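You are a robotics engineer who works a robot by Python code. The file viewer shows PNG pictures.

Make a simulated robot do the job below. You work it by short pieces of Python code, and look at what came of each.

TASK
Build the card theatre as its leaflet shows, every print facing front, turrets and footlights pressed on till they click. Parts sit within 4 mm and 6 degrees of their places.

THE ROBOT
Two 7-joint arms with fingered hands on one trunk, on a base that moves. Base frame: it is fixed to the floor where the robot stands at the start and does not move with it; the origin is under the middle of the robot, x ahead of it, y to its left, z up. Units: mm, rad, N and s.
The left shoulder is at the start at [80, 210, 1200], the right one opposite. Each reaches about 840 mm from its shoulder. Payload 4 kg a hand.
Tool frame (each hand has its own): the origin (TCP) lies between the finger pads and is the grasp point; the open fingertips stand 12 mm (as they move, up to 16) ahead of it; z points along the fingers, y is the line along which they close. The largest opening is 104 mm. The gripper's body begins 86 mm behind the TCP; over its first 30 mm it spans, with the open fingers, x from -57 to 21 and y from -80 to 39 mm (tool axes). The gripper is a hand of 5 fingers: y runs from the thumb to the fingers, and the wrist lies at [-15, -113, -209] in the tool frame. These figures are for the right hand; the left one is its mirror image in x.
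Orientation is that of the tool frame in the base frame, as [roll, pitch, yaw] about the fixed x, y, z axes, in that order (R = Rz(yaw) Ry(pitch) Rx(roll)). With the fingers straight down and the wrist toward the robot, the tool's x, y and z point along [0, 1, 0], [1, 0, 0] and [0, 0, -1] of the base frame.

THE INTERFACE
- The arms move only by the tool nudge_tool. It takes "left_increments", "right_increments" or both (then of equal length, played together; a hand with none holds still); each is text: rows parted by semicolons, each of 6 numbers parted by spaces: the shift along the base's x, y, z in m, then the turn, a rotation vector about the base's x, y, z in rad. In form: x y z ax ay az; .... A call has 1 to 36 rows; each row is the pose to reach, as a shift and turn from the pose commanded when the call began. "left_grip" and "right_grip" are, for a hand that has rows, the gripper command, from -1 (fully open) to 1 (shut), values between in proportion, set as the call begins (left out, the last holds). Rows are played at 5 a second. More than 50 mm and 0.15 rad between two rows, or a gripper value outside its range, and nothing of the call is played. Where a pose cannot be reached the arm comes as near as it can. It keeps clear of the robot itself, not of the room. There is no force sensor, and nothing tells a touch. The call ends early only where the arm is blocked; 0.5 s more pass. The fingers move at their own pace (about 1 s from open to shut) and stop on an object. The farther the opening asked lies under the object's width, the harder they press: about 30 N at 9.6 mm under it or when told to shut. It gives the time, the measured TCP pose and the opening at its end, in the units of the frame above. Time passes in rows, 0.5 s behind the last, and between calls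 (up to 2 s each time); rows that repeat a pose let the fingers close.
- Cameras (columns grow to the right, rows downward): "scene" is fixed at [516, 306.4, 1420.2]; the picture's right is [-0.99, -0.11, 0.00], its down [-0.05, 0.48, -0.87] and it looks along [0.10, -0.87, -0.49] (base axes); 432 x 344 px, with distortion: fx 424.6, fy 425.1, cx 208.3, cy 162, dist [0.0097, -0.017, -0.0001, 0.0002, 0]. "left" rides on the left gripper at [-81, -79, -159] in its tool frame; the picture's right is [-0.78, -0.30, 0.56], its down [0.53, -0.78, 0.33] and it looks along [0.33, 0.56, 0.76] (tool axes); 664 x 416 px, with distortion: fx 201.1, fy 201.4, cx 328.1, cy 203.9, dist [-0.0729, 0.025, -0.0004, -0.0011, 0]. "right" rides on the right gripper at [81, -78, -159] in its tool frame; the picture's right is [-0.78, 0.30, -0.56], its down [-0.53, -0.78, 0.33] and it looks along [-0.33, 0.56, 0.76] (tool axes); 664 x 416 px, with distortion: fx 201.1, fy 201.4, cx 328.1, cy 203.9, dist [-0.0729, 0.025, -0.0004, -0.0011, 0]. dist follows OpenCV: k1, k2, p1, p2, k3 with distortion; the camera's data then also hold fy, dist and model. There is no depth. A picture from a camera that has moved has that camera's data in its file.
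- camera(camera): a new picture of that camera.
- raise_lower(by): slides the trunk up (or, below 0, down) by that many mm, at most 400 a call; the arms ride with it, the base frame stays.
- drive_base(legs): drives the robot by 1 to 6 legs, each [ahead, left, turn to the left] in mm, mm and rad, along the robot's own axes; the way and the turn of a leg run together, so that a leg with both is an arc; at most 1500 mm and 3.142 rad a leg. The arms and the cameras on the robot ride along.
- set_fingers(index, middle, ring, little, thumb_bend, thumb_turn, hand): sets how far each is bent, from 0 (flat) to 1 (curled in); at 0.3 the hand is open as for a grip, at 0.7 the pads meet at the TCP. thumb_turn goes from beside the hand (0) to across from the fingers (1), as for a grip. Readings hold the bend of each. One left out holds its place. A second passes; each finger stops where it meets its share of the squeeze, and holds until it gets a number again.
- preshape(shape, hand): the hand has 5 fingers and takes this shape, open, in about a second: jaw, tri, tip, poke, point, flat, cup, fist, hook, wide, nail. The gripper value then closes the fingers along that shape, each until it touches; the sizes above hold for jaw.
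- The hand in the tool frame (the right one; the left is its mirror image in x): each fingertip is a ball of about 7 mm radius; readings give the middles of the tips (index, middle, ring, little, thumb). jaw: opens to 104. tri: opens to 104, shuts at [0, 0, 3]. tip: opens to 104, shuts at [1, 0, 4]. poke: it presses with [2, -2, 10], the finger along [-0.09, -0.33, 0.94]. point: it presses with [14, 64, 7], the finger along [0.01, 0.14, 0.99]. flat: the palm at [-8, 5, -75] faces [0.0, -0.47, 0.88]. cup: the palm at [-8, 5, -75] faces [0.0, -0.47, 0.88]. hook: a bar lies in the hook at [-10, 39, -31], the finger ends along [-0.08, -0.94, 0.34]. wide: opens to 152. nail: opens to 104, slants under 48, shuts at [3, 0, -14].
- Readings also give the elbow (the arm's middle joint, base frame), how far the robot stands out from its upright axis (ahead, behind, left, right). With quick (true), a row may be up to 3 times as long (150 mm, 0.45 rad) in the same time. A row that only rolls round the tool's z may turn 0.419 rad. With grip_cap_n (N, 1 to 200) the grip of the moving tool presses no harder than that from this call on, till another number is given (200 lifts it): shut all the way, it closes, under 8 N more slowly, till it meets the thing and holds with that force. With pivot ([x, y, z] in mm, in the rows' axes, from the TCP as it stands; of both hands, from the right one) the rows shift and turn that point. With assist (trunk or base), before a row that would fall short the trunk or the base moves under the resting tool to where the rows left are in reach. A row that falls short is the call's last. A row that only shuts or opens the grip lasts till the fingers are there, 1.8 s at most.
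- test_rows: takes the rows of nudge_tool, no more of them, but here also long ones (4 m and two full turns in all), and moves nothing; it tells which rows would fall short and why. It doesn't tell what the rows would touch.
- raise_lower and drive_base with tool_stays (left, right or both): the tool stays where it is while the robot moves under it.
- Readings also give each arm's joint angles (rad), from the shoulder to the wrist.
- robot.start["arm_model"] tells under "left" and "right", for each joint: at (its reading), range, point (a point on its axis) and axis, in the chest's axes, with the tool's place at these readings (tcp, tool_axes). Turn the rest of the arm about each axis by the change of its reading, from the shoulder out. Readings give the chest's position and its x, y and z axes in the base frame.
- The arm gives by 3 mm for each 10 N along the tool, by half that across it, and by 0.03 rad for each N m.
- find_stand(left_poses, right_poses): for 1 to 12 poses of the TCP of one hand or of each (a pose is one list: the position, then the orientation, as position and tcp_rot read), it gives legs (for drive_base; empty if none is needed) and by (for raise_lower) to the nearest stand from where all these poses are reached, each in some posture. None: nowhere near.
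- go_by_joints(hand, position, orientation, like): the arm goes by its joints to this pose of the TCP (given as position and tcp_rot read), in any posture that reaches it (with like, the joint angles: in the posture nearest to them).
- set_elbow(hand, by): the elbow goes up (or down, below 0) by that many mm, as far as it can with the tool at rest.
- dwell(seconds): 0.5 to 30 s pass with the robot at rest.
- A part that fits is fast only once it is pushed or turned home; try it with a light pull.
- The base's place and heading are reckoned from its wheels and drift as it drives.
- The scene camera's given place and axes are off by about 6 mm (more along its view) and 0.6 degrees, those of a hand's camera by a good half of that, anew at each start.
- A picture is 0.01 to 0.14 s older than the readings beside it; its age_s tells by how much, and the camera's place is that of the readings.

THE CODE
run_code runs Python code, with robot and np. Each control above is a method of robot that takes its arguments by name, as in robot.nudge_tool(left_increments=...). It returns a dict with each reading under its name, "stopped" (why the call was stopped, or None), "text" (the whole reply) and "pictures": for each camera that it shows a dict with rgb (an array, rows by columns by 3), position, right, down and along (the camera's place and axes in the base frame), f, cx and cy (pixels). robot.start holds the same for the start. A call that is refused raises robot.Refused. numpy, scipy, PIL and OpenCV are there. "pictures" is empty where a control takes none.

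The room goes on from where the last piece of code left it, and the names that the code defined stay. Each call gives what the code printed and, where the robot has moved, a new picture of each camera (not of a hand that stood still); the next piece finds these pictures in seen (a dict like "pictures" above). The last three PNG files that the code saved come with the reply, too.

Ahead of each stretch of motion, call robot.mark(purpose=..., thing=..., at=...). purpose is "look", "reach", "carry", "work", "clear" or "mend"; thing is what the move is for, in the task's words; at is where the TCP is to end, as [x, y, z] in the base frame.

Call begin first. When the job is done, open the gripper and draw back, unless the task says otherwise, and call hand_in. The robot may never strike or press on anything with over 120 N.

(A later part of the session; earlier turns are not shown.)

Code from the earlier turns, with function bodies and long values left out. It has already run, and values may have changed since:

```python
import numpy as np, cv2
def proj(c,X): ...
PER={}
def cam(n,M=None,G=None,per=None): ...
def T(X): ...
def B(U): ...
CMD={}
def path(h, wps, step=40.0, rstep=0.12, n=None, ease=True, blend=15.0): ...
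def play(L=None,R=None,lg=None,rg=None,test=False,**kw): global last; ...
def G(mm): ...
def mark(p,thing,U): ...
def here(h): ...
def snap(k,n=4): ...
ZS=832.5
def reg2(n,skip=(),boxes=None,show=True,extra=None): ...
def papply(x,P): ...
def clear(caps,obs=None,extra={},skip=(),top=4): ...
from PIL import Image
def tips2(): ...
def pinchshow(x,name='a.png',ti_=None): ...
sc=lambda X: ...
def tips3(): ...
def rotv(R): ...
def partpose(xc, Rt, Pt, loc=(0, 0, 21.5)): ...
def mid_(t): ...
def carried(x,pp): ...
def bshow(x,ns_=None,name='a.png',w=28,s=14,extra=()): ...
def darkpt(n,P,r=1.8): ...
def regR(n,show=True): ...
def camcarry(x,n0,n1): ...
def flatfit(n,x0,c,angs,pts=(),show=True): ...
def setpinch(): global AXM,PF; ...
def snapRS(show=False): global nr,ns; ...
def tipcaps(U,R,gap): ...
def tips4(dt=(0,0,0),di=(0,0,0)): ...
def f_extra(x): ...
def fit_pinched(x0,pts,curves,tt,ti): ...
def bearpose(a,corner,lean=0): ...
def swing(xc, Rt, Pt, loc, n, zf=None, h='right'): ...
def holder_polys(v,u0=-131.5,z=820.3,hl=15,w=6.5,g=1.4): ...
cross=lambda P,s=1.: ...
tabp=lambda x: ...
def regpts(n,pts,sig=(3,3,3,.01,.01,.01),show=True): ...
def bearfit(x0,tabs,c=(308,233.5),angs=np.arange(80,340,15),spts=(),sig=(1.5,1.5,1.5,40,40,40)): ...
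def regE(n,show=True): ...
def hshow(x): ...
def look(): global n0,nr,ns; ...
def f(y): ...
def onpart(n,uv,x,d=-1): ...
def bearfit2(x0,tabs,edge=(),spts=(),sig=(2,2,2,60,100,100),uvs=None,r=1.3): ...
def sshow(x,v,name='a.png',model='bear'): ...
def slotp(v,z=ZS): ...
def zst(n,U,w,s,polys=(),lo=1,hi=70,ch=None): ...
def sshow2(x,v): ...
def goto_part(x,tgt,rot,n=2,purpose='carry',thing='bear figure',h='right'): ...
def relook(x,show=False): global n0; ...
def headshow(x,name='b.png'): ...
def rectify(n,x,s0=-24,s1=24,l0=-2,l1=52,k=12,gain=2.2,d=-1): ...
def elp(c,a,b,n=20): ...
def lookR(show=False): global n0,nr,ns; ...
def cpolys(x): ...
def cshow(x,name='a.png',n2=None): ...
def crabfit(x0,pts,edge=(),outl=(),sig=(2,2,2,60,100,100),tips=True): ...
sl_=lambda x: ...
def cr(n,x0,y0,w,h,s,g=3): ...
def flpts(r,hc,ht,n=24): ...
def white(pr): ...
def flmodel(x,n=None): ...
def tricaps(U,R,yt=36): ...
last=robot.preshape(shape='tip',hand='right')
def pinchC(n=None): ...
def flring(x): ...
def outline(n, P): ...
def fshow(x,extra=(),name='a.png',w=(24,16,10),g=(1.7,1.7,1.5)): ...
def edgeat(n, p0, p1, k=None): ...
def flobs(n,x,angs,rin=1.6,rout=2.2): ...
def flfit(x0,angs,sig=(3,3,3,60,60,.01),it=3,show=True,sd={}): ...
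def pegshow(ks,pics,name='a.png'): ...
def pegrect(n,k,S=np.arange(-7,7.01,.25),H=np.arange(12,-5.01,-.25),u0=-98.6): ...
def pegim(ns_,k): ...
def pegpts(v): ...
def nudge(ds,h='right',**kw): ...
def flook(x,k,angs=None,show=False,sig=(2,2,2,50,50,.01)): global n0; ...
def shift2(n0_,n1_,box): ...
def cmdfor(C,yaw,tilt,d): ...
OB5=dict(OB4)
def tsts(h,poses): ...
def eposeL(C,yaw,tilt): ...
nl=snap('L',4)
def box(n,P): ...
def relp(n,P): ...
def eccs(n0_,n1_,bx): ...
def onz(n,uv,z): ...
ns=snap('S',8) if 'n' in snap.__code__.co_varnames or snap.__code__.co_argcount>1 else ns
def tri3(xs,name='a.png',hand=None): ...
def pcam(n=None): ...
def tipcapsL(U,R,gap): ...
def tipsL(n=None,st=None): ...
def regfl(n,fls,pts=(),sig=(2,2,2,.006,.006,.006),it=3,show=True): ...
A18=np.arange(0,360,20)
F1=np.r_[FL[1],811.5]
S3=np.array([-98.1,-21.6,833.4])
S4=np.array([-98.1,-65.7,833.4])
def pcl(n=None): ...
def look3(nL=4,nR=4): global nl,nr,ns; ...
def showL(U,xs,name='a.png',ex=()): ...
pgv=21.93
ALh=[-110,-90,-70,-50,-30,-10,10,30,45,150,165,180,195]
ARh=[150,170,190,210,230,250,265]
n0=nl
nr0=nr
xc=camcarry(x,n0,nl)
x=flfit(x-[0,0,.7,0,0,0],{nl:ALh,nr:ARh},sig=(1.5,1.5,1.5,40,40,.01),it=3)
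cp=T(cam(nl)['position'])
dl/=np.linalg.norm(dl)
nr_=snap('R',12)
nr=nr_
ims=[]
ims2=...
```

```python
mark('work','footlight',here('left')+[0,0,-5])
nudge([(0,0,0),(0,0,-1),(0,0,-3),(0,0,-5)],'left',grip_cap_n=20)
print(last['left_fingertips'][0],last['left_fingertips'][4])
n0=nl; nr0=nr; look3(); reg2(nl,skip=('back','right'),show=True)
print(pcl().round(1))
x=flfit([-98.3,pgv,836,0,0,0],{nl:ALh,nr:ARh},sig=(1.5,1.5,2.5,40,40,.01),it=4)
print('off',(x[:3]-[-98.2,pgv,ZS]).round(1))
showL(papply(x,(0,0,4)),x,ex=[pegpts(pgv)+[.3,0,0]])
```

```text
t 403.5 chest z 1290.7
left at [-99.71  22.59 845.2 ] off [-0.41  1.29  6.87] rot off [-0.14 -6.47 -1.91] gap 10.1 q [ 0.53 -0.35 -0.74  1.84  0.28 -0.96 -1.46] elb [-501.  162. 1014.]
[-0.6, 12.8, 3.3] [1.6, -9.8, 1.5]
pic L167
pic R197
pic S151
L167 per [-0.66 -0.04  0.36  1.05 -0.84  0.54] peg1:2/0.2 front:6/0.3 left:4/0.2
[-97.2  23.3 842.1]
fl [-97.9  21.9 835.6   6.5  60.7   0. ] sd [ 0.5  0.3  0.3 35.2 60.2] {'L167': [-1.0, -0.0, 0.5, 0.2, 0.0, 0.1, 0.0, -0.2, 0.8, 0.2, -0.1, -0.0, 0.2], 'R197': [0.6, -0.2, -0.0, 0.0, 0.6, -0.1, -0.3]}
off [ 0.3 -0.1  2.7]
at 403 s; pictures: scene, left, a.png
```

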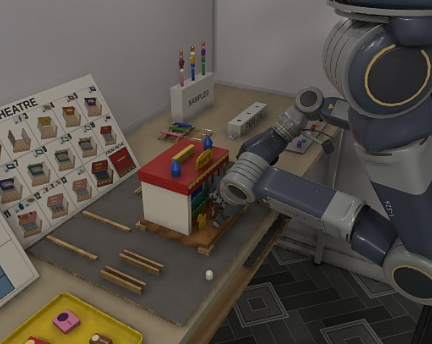

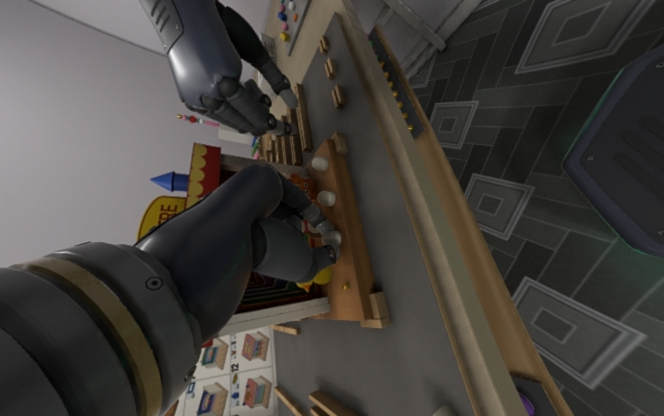

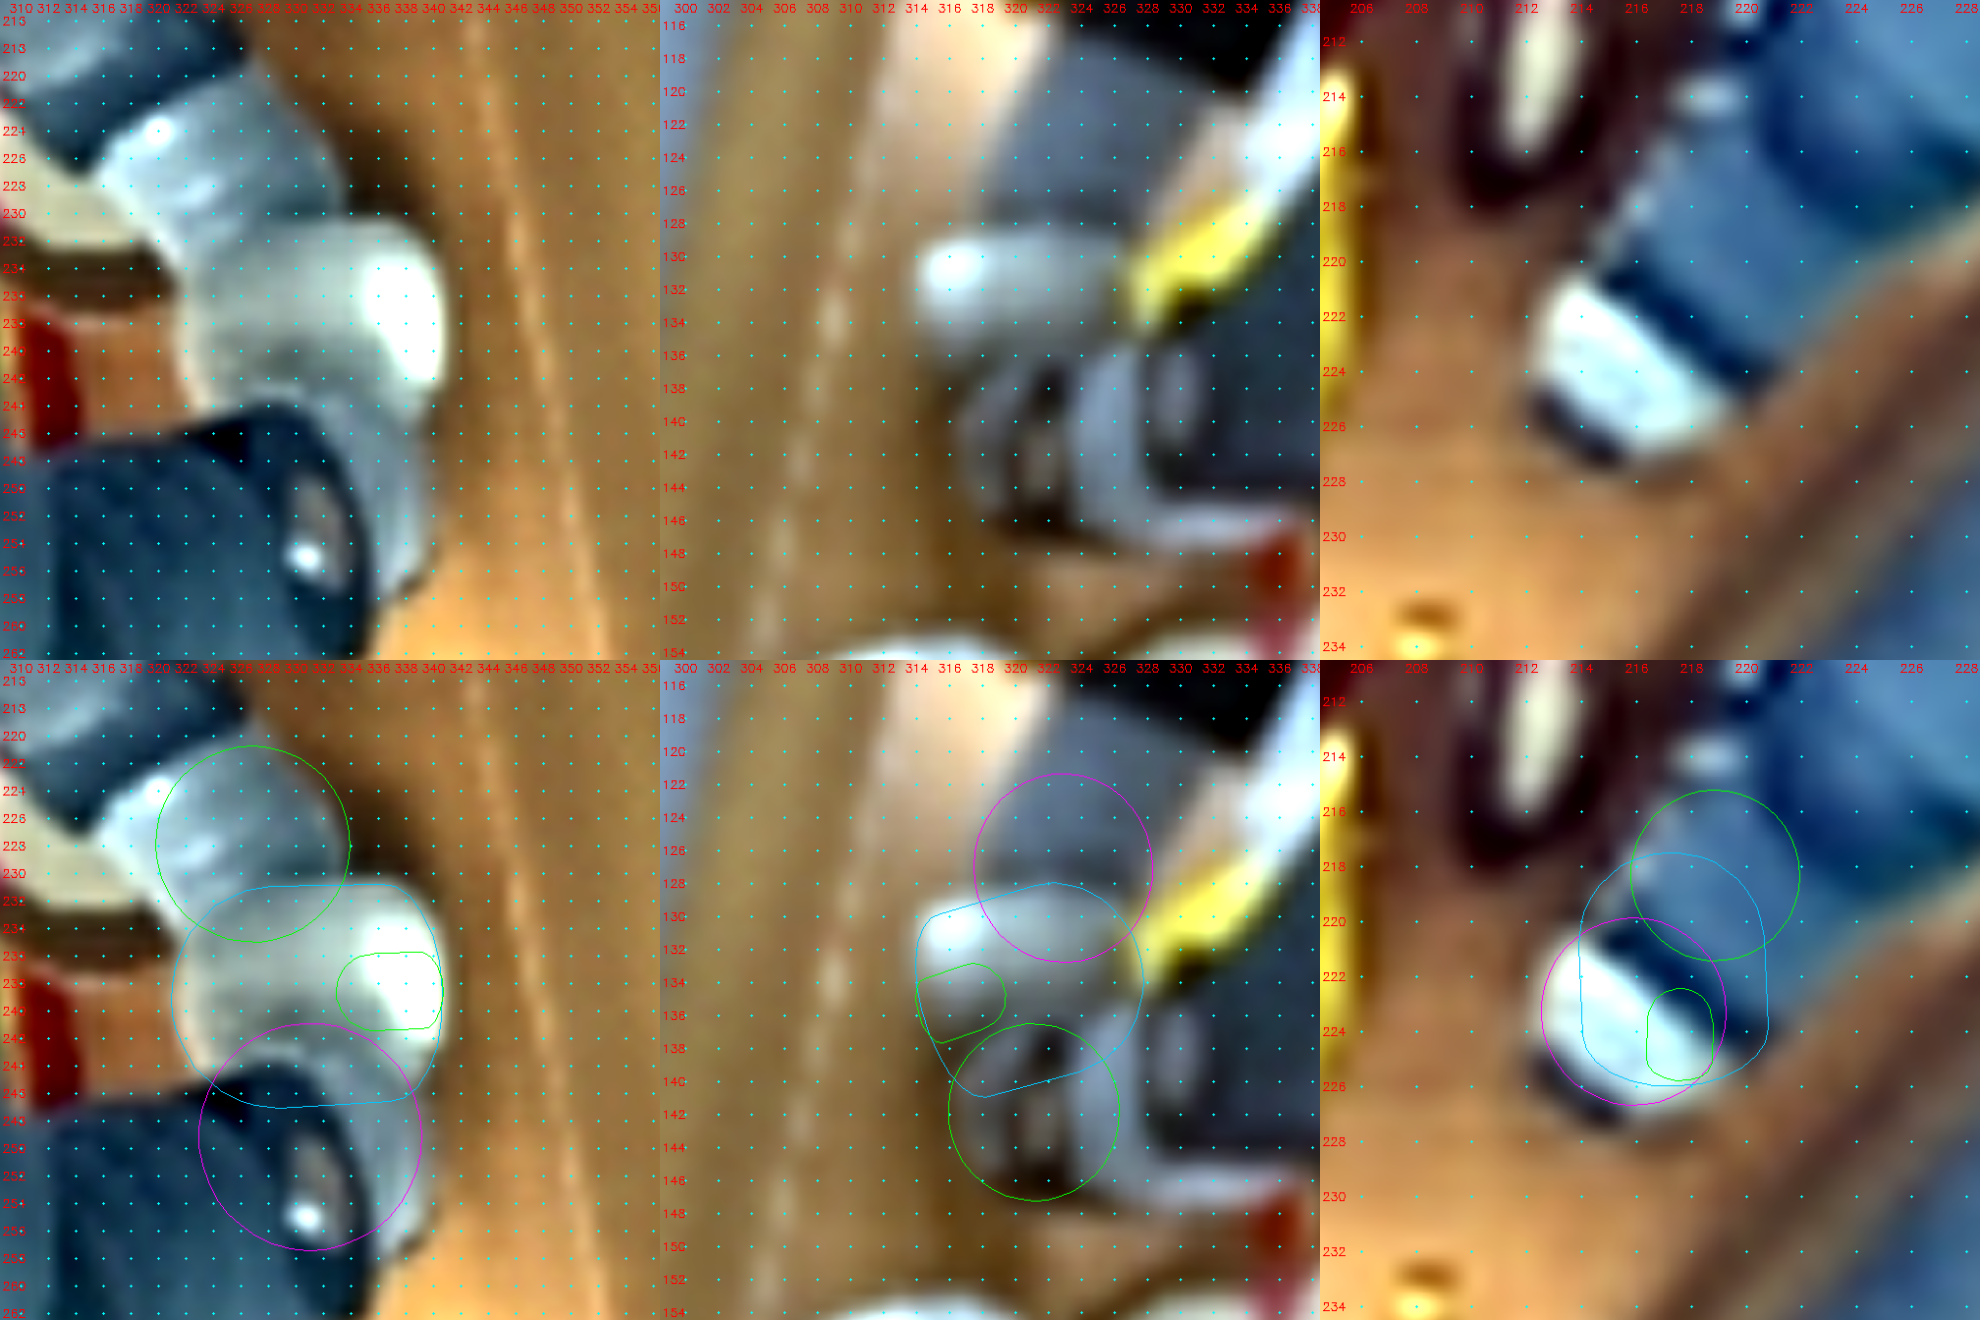

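```python
mark('work','footlight',here('left')+[0,0,-4])
nudge([(0,0,-2),(0,0,-4)],'left')
print(last['left_fingertips'][0],last['left_fingertips'][4])
n0=nl; nr0=nr; look3(); reg2(nl,skip=('back','right'),show=True)
print(pcl().round(1),shift2(nr0,nr,(311,126,320,136)))
x=flfit([-98.3,pgv,834.5,0,0,0],{nl:ALh,nr:ARh},sig=(1.5,1.5,2.5,20,20,.01),it=4)
flfit(np.r_[S3,0,0,0],{nl:ALh,nr:ARh},sig=(1.5,1.5,1.5,.01,.01,.01),it=3)
showL(papply(x,(0,0,4)),x,ex=[pegpts(pgv)+[.3,0,0]])
Image.fromarray(np.hstack([cr(nr,295,80,120,120,8,2.2),cr(ns,185,175,60,60,16,2)])).save('b.png')
```

```text
t 403.9 chest z 1290.7
left at [-99.04  22.34 843.7 ] off [0.25 1.04 9.37] rot off [ -1.43 -12.    -0.24] gap 10.0 q [ 0.53 -0.35 -0.74  1.84  0.29 -0.95 -1.46] elb [-503.  165. 1016.]
[0.1, 11.8, 3.9] [1.6, -9.8, 1.5]
pic L168
pic R198
pic S152
L168 per [-1.08  0.41  0.03 -0.42 -1.66  0.61] peg1:2/0.1 front:4/0.3 left:4/0.1
[-97.2  23.1 840.4] [-0.99  0.4 ]
fl [-97.1  22.  833.5   2.9  13.    0. ] sd [ 0.3  0.2  0.2 19.3 24.6] {'L168': [-0.9, -0.0, 0.7, 0.1, -0.1, 0.1, -0.1, -0.2, 1.0, 0.0, 0.0, -0.2, 0.3], 'R198': [0.2, 0.1, -0.1, 0.1, 0.6, -0.1, -0.4]}
fl [-97.6 -21.9 833.1   0.   -0.   -0. ] sd [0.2 0.2 0.2 0.  0. ] {'L168': [0.1, 0.3, 0.0, -0.3, -0.4, -0.0, 0.1, 0.1, -0.2, 0.2, -0.1, 0.1, -0.1], 'R198': [0.5, 0.1, -0.2, -0.0, 0.1, 0.1, 0.0]}
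at 404 s; pictures: scene, a.png, b.png
```

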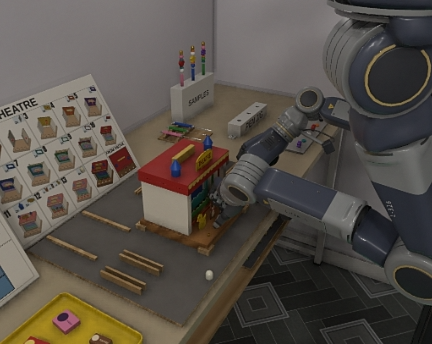

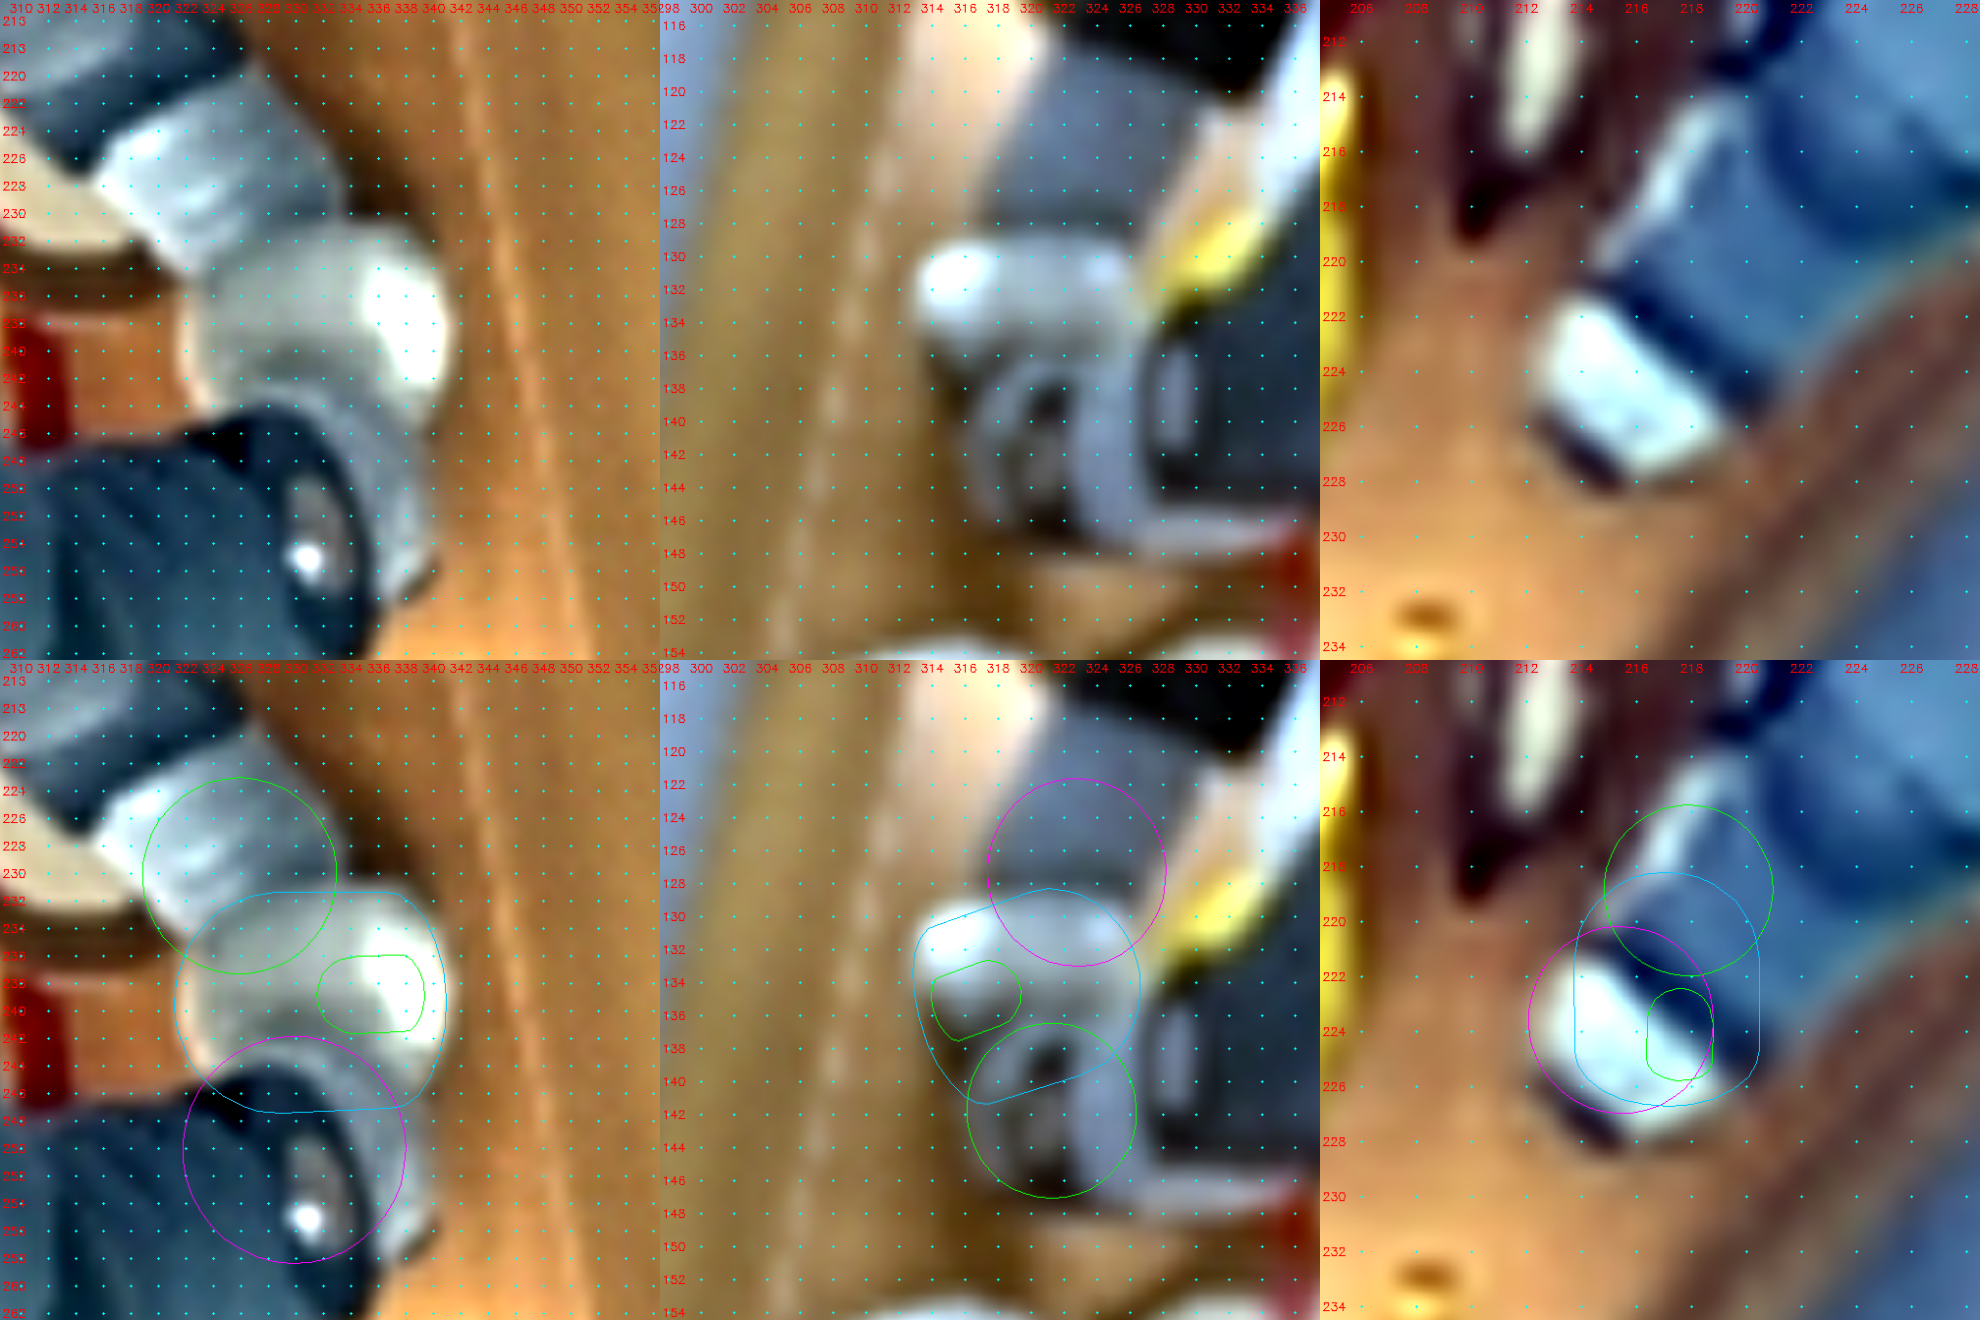

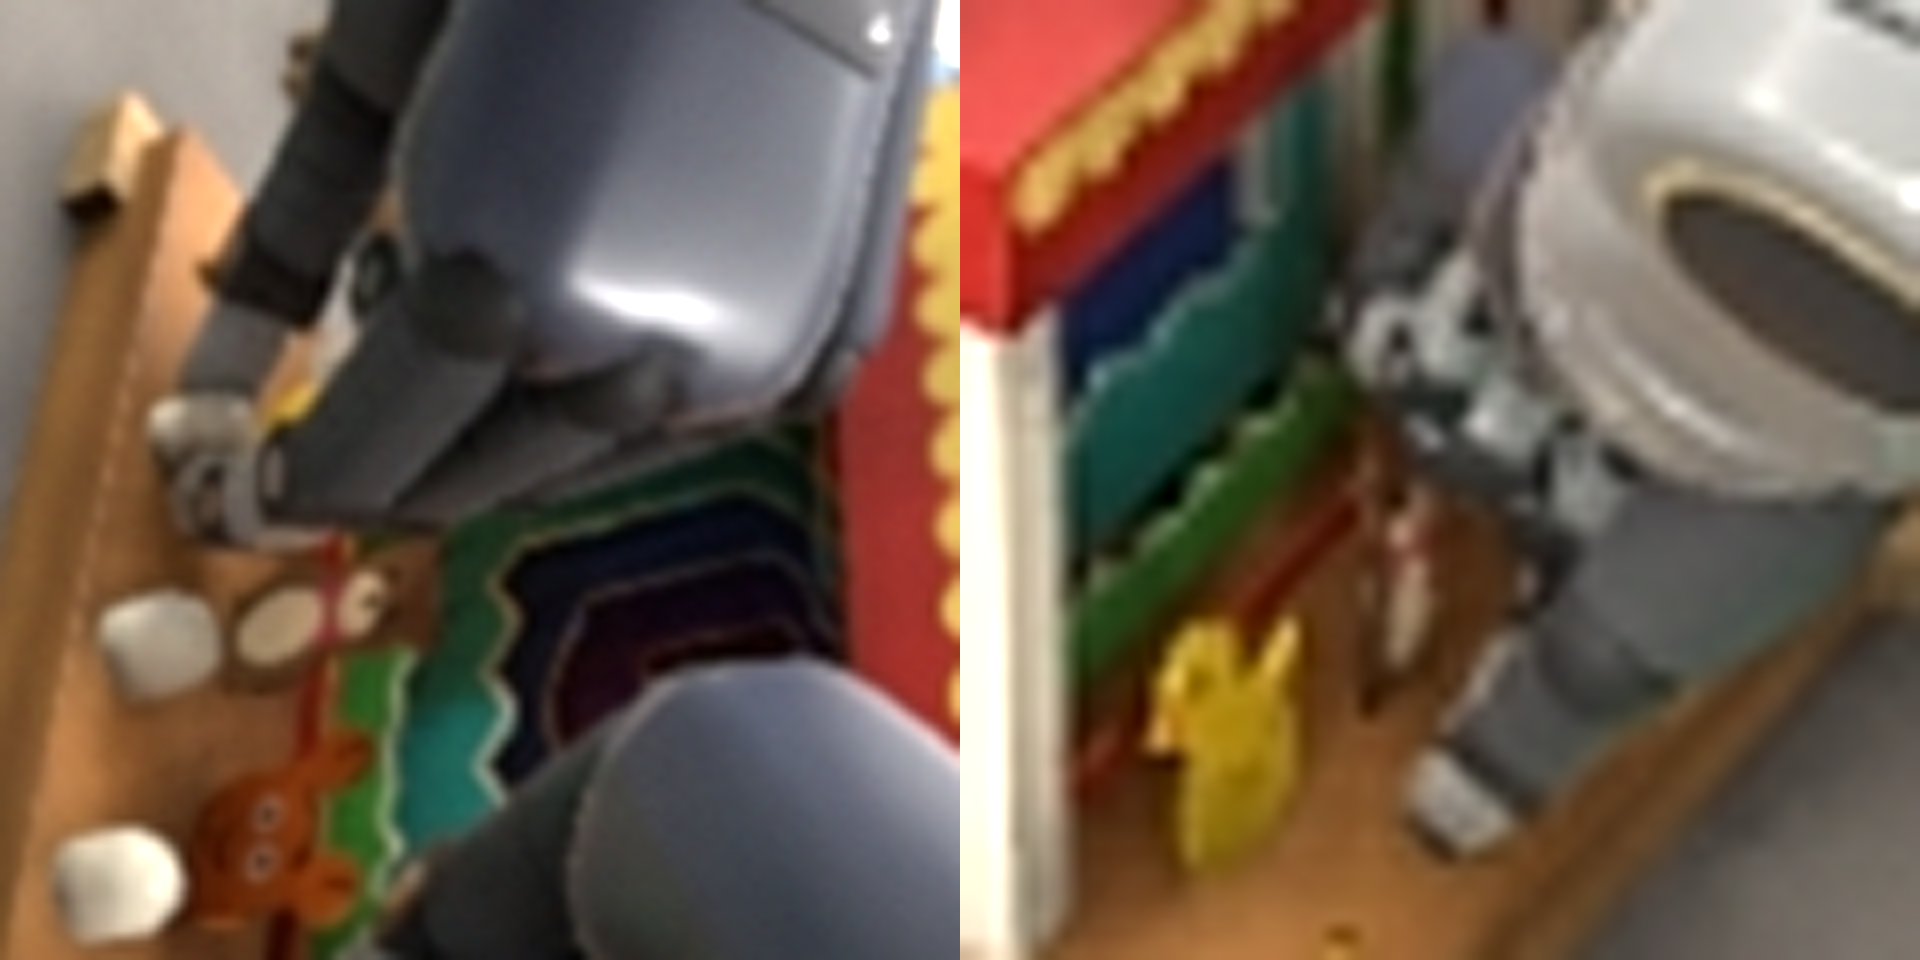

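```python
mark('work','footlight',here('left')+[0,0,10.5])
nudge([(0,0,4),(0,0,8),(0,0,10.8)],'left')
print(last['left_fingertips'][0],last['left_fingertips'][4])
n0=nl; nr0=nr; look3(); reg2(nl,skip=('back','right'),show=True)
print(pcl().round(1),shift2(nr0,nr,(310,126,319,136)),shift2(nr0,nr,(304,150,324,170)))
x=flfit([-98.3,pgv,834,0,0,0],{nl:ALh,nr:ARh},sig=(1.5,1.5,2.5,20,20,.01),it=4)
flfit(np.r_[S3,0,0,0],{nl:ALh,nr:ARh},sig=(1.5,1.5,1.5,.01,.01,.01),it=3)
showL(papply(x,(0,0,4)),x,ex=[pegpts(pgv)+[.3,0,0]])
```

```text
t 405.1 chest z 1291.4
left at [-99.29  21.9  844.8 ] off [ 0.01  0.6  -0.33] rot off [ 2.14  2.42 -2.71] gap 10.3 q [ 0.53 -0.34 -0.74  1.85  0.28 -0.98 -1.44] elb [-500.  162. 1014.]
[-0.8, 13.3, 5.0] [-1.1, -10.2, 2.0]
pic L169
pic R199
pic S153
L169 per [-1.53  0.08  0.49  0.84 -2.51  0.38] peg1:2/0.3 front:6/0.6 left:4/0.2
[-98.6  23.4 843.3] [ 0.03 -0.98] [ 0.32 -1.05]
fl [-98.4  21.7 834.1  10.2   6.7   0. ] sd [ 0.3  0.2  0.3 22.2 20.9] {'L169': [-0.8, 0.2, 0.4, -0.0, -0.1, -0.0, 0.0, -0.2, 0.9, 0.1, 0.3, 0.1, 0.4], 'R199': [0.6, 0.6, 0.2, 0.2, 0.5, -0.0, -0.3]}
fl [-98.6 -22.4 833.7   0.   -0.   -0. ] sd [0.2 0.2 0.2 0.  0. ] {'L169': [0.1, 0.0, 0.1, -0.5, -0.1, 0.0, -0.2, 0.1, -0.1, 0.6, 0.2, -0.1, 0.1], 'R199': [0.8, 0.7, 0.2, 0.0, 0.0, 0.1, 0.1]}
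at 405 s; pictures: scene, a.png
```

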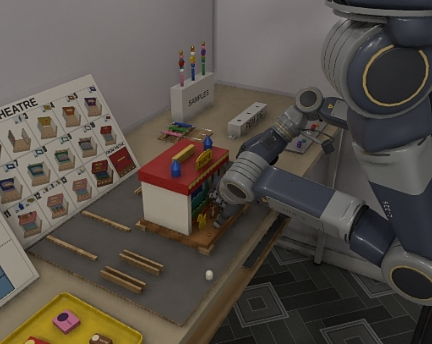

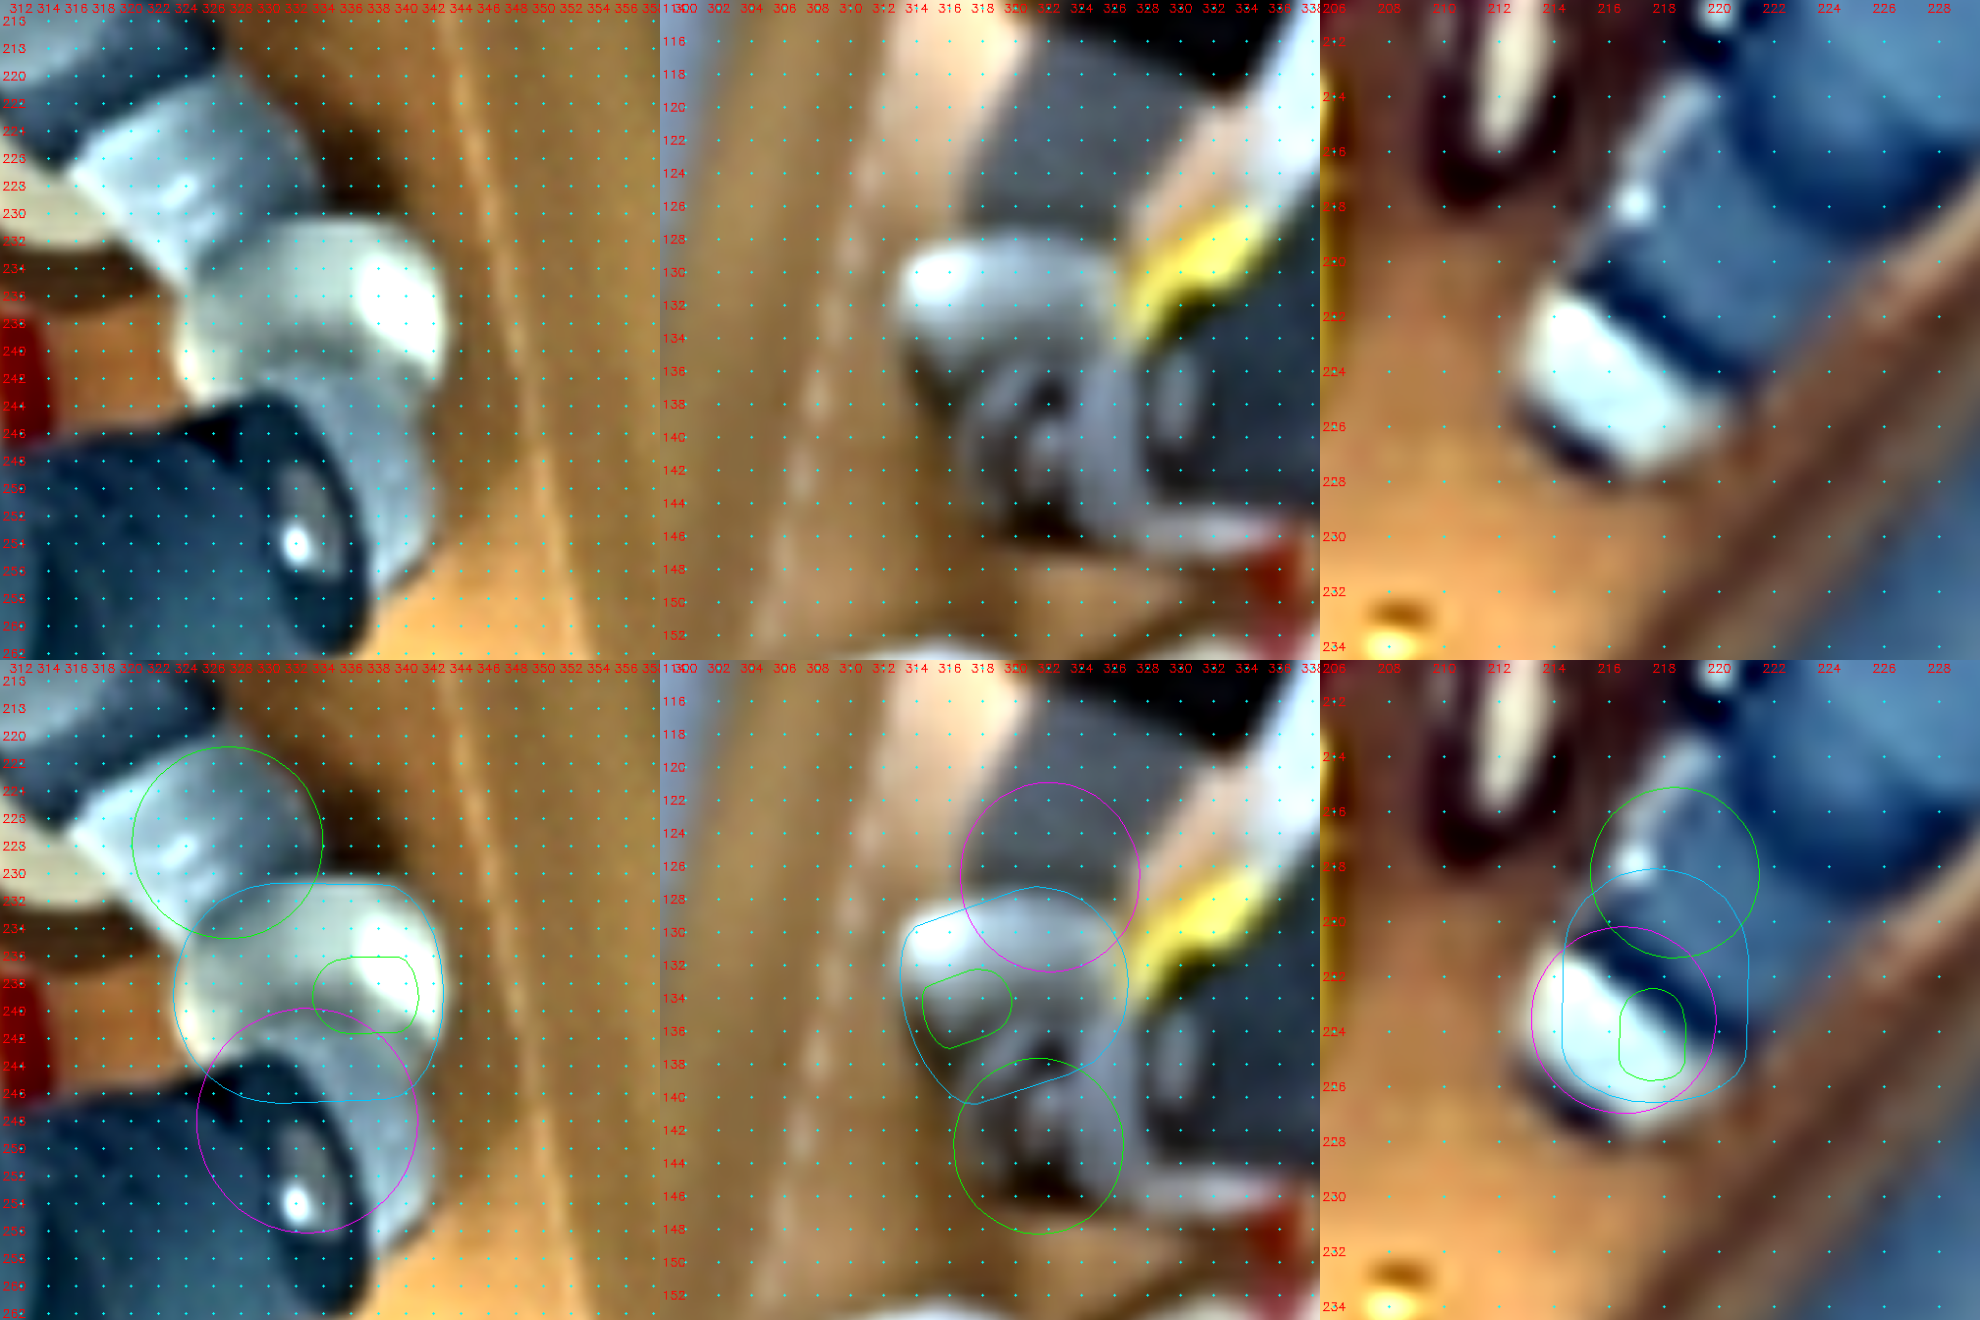

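```python
OB5['fs2']=([-106,14,833],[-91,30,850]); OB5.pop('fl2',None)
UL0=here('left'); RL0=CMD['left'][1]; tg=np.array([-152.3,152.5,836.9])
WL=[(UL0+[-1,0,24],RL0),(np.array([-125,62,872.]),RL0),(np.array([-150,128,866.]),RL0),(tg,RL0)]
PL=path('left',WL,step=30,blend=12); PL=[(B(UL0+[0,0,-1.5]),RL0),(B(UL0+[0,0,8]),RL0)]+[q for q in PL if T(q[0])[2]>UL0[2]+14 or T(q[0])[1]>60]
pl=T(PL[-1][0]); pm=T(PL[-2][0]); PL=PL[:-1]+[(B(pl+(pm-pl)*.3+[0,0,1]),RL0),PL[-1]]
for p,R in PL: print(T(p).round(0),clear(tipcapsL(T(p)+[0,1.5,2],R,24),OB5,skip=('table','peg2'),top=3))
print(tsts('left',[(T(p),R) for p,R in PL]))
```

```text
[-99.  21. 844.] [(-0.5, 'fs3', 'i1'), (1.8, 'stage', 't1'), (2.9, 'fs2', 'i1')]
[-99.  21. 853.] [(3.1, 'fs2', 'i1'), (6.2, 'fs3', 'i1'), (9.4, 'roof', 'l2')]
[-109.   36.  870.] [(11.9, 'fs2', 'i1'), (15.4, 'roof', 'l2'), (20.4, 'bear', 'i1')]
[-124.   60.  872.] [(19.9, 'fs2', 'i1'), (28.9, 'roof', 'l1'), (31.3, 'stage', 'i1')]
[-134.   85.  870.] [(32.5, 'stage', 'i1'), (33.4, 'peg1', 'i1'), (39.3, 'roof', 'l1')]
[-143.  111.  868.] [(33.6, 'fl1', 't1'), (35.7, 'stage', 'i1'), (40.8, 'blockL', 'i1')]
[-151.  134.  859.] [(22.0, 'fl1', 't1'), (38.6, 'mat', 't1'), (38.7, 'blockL', 'i1')]
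[-152.  146.  844.] [(7.8, 'fl1', 't1'), (23.8, 'mat', 't1'), (35.5, 'blockL', 'i1')]
[-152.  151.  840.] [(6.1, 'fl1', 't1'), (19.7, 'mat', 't1'), (36.5, 'blockL', 'i1')]
[-152.  153.  837.] [(5.2, 'fl1', 't1'), (16.4, 'mat', 't1'), (36.4, 'blockL', 'i1')]
every row is in reach
at 405 s; pictures: scene
```

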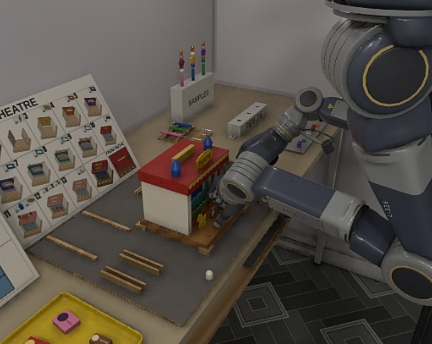

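```python
PL[0]=(B(UL0+[0,0,-.5]),RL0); PL[1]=(B(UL0+[0,0,13]),RL0); PL[2]=(B(np.array([-106,31,871.])),RL0)
mark('clear','footlight',T(PL[2][0]))
mark('reach','footlight',tg)
play(L=PL,lg=G(22))
print(last['left_fingertips'][0],last['left_fingertips'][4])
look3()
S2=np.array([-98.1,21.9,833.4])
regfl(nr,[(S3,A18),(S4,A18),(S2,A18)])
regfl(nl,[(F1,A18),(S2,A18)])
print(pcl().round(1),F1); print(tipsL()[[0,4]].round(1))
showL(F1+[0,0,16],np.r_[F1,0,0,0])
```

```text
t 408.1 chest z 1290.4
left at [-153.26  153.33  838.1 ] off [-0.96  0.83  1.2 ] rot off [ 1.43 -1.91 -1.58] gap 22.4 q [ 0.45 -0.5  -0.11  1.98  0.7  -1.22 -1.99] elb [-541.  140. 1036.]
[-0.6, 18.3, 4.9] [-0.1, -19.4, 2.6]
pic L170
pic R200
pic S154
regfl R200 [ 1.58  2.17  4.62  2.46  2.24 -3.79] rms 0.48
regfl L170 [-0.91  0.4   2.84 -1.19  4.93  3.4 ] rms 0.37
[-150.1  153.1  834.7] [-150.4  154.3  811.5]
[[-144.7  135.5  832.1]
 [-154.7  171.9  834.2]]
at 408 s; pictures: scene, left, a.png
```

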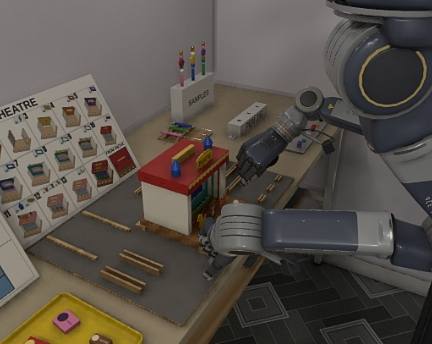

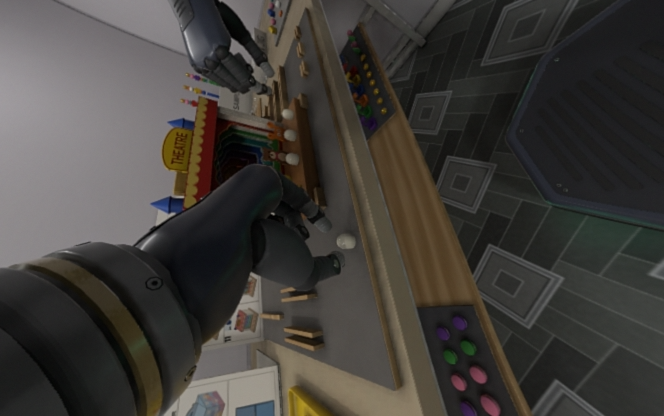

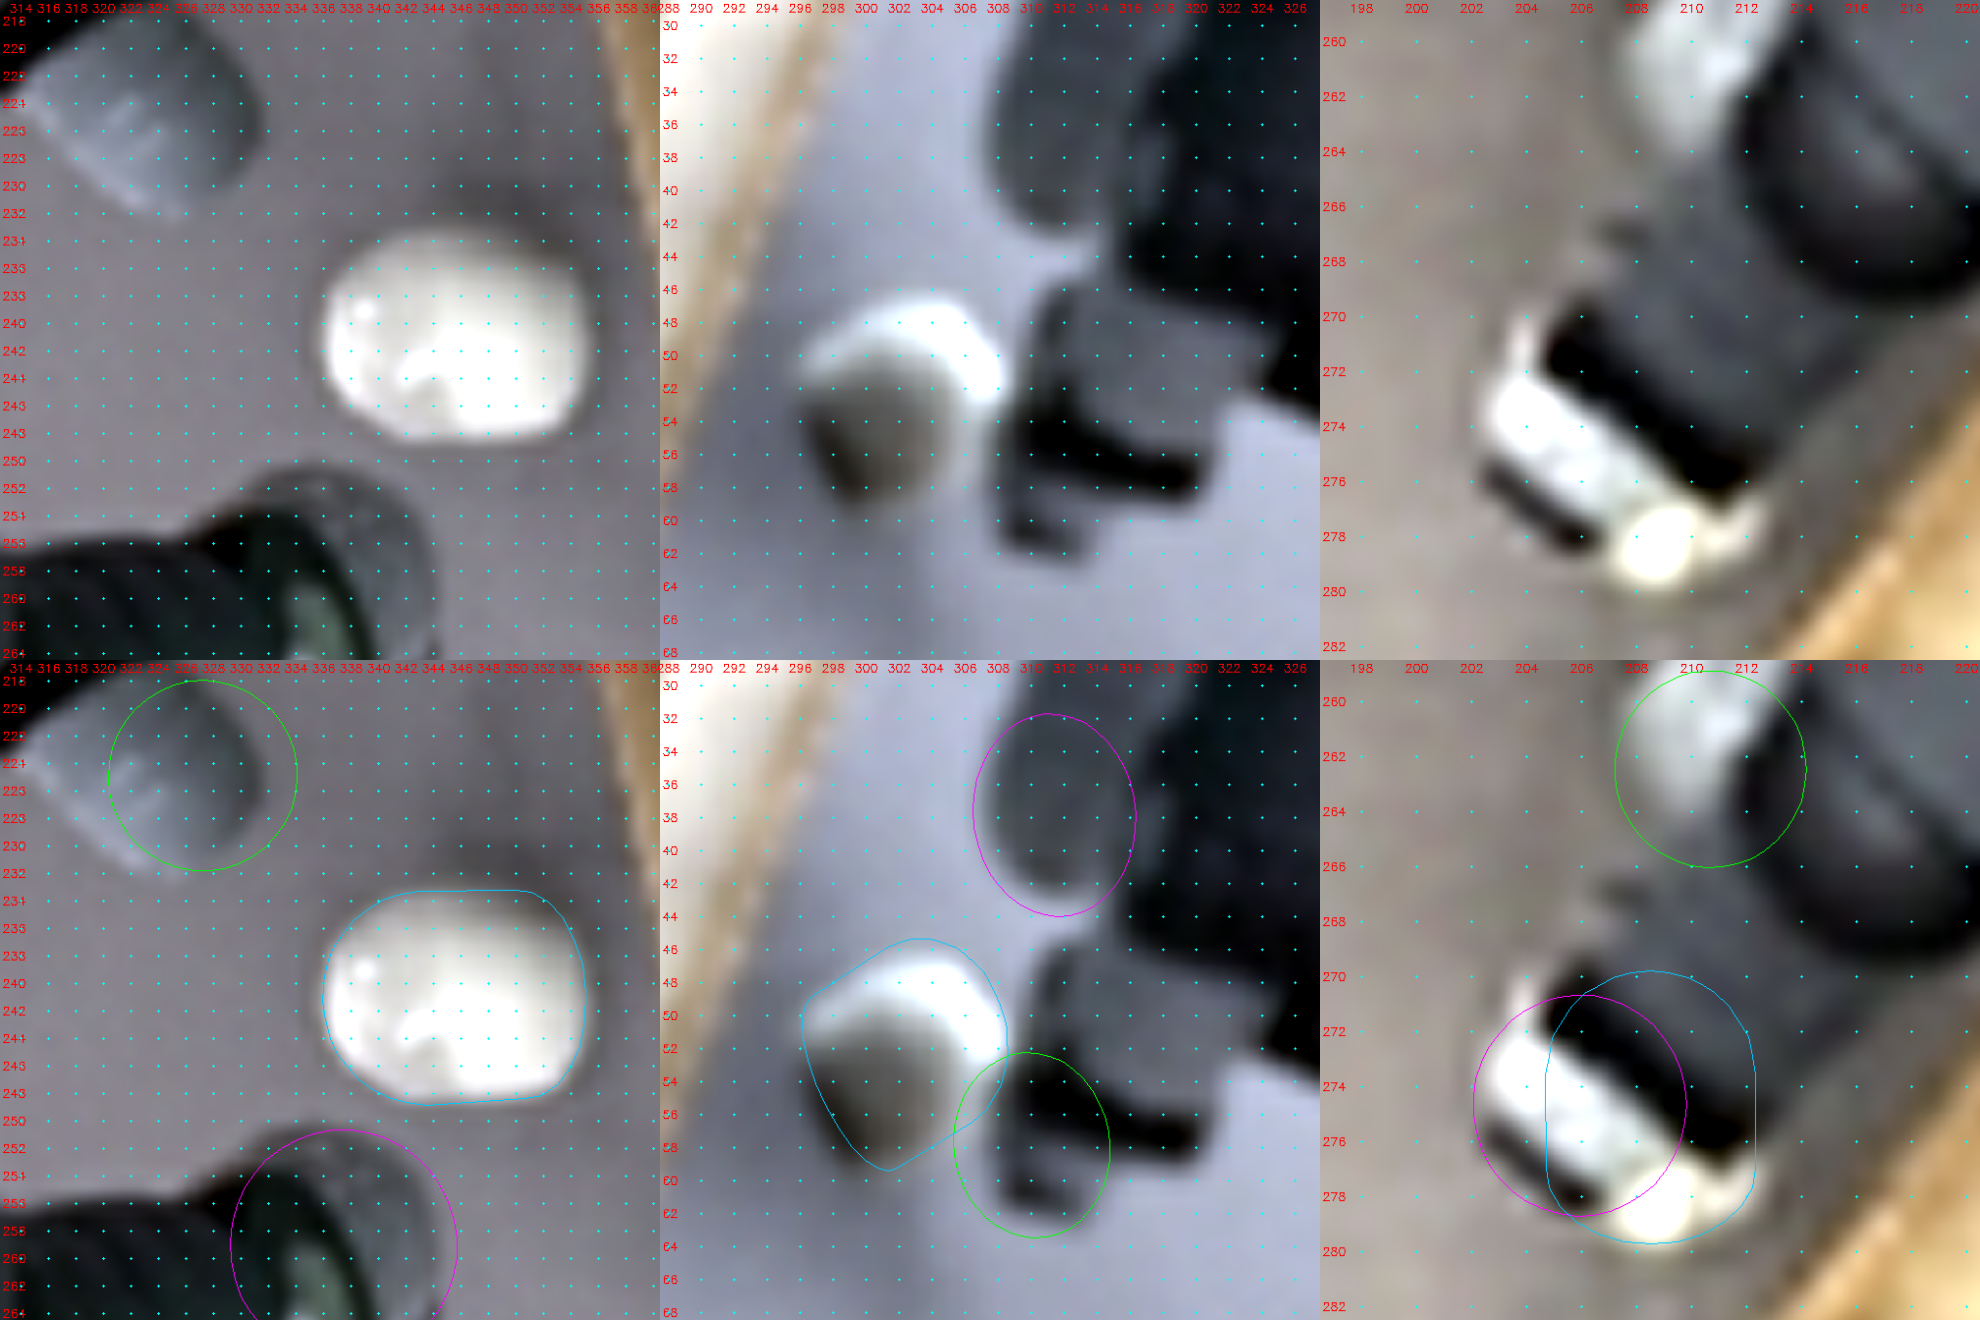

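```python
PR0=np.array([1.8,1.3,.7,-.003,.004,0]); PL0=np.array([-.8,.4,.3,0,-.001,.0005])
PER[nr]=PR0.copy(); regfl(nr,[(S3,A18),(S4,A18),(F1,[100,120,140,160,180,200,220,240,260,280,300])],pts=[])
PER[nl]=PL0.copy(); regfl(nl,[(F1,A18),(S3,A18),(S4,A18)],sig=(1.2,1.2,1.2,.005,.005,.005))
for S_ in(S2,S3,S4): flfit(np.r_[S_,0,0,0],{nl:A18,nr:A18},sig=(1.5,1.5,1.5,.01,.01,.01),it=3)
print(pcl().round(1))
Image.fromarray(np.hstack([zst(n,(-98.5,-10,840),w,s,[outline(n,flring(np.r_[S_,0,0,0])) for S_ in(S2,S3,S4)]+[outline(n,pegpts(65.8))],lo=1,hi=99.5)[:900,:900] for n,w,s in((nr,50,9),(nl,45,10))])).save('a.png')
```

```text
regfl R200 [ 1.37  1.69  1.67 -1.21  3.64  1.76] rms 0.49
regfl L170 [-0.61  0.23  1.69 -1.34  2.53  1.48] rms 0.4
fl [-98.4  22.  834.6  -0.    0.   -0. ] sd [0.1 0.1 0.1 0.  0. ] {'L170': [0.0, 0.1, 0.1, -0.1, 0.0, -0.1, -0.1, -0.3, -0.1, -0.4, -0.1, 0.1, -0.2, 0.1, 0.1, -0.0, -0.2, -0.1], 'R200': [-0.1, 0.2, 0.1, 0.1, 0.2, 0.2, -0.1, -0.4, -0.5, -0.7, -0.1, 0.1, 0.2, 0.3, 0.1, -0.2, -0.0, -0.2]}
fl [-98.2 -21.8 833.4   0.    0.    0. ] sd [0.1 0.1 0.1 0.  0. ] {'L170': [-0.2, -0.1, -0.1, -0.3, 0.0, -0.2, -0.1, -0.2, 0.1, -0.1, -0.1, 0.0, -0.1, -0.1, -0.0, -0.1, -0.4, 0.1], 'R200': [-0.1, 0.2, 0.0, 0.1, -0.1, -0.1, -0.3, 0.1, 0.5, -0.8, -0.1, -0.1, 0.0, 0.2, -0.0, -0.1, -0.0, -0.0]}
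fl [-98.  -65.6 833.3   0.    0.    0. ] sd [0.2 0.1 0.2 0.  0. ] {'L170': [-0.1, -0.2, -0.4, -0.5, -0.4, -0.1, -0.1, 0.1, 0.0, 0.1, 0.2, -0.2, -0.2, -0.2, -0.2, -0.2, -0.4, 0.6], 'R200': [-0.1, -0.0, 0.0, 0.2, 0.1, 0.2, -0.1, -0.2, 0.6, 0.5, -0.1, -0.0, 0.2, 0.1, 0.0, -0.1, 0.1, -0.0]}
[-151.   153.4  835.4]
at 408 s; pictures: a.png
```

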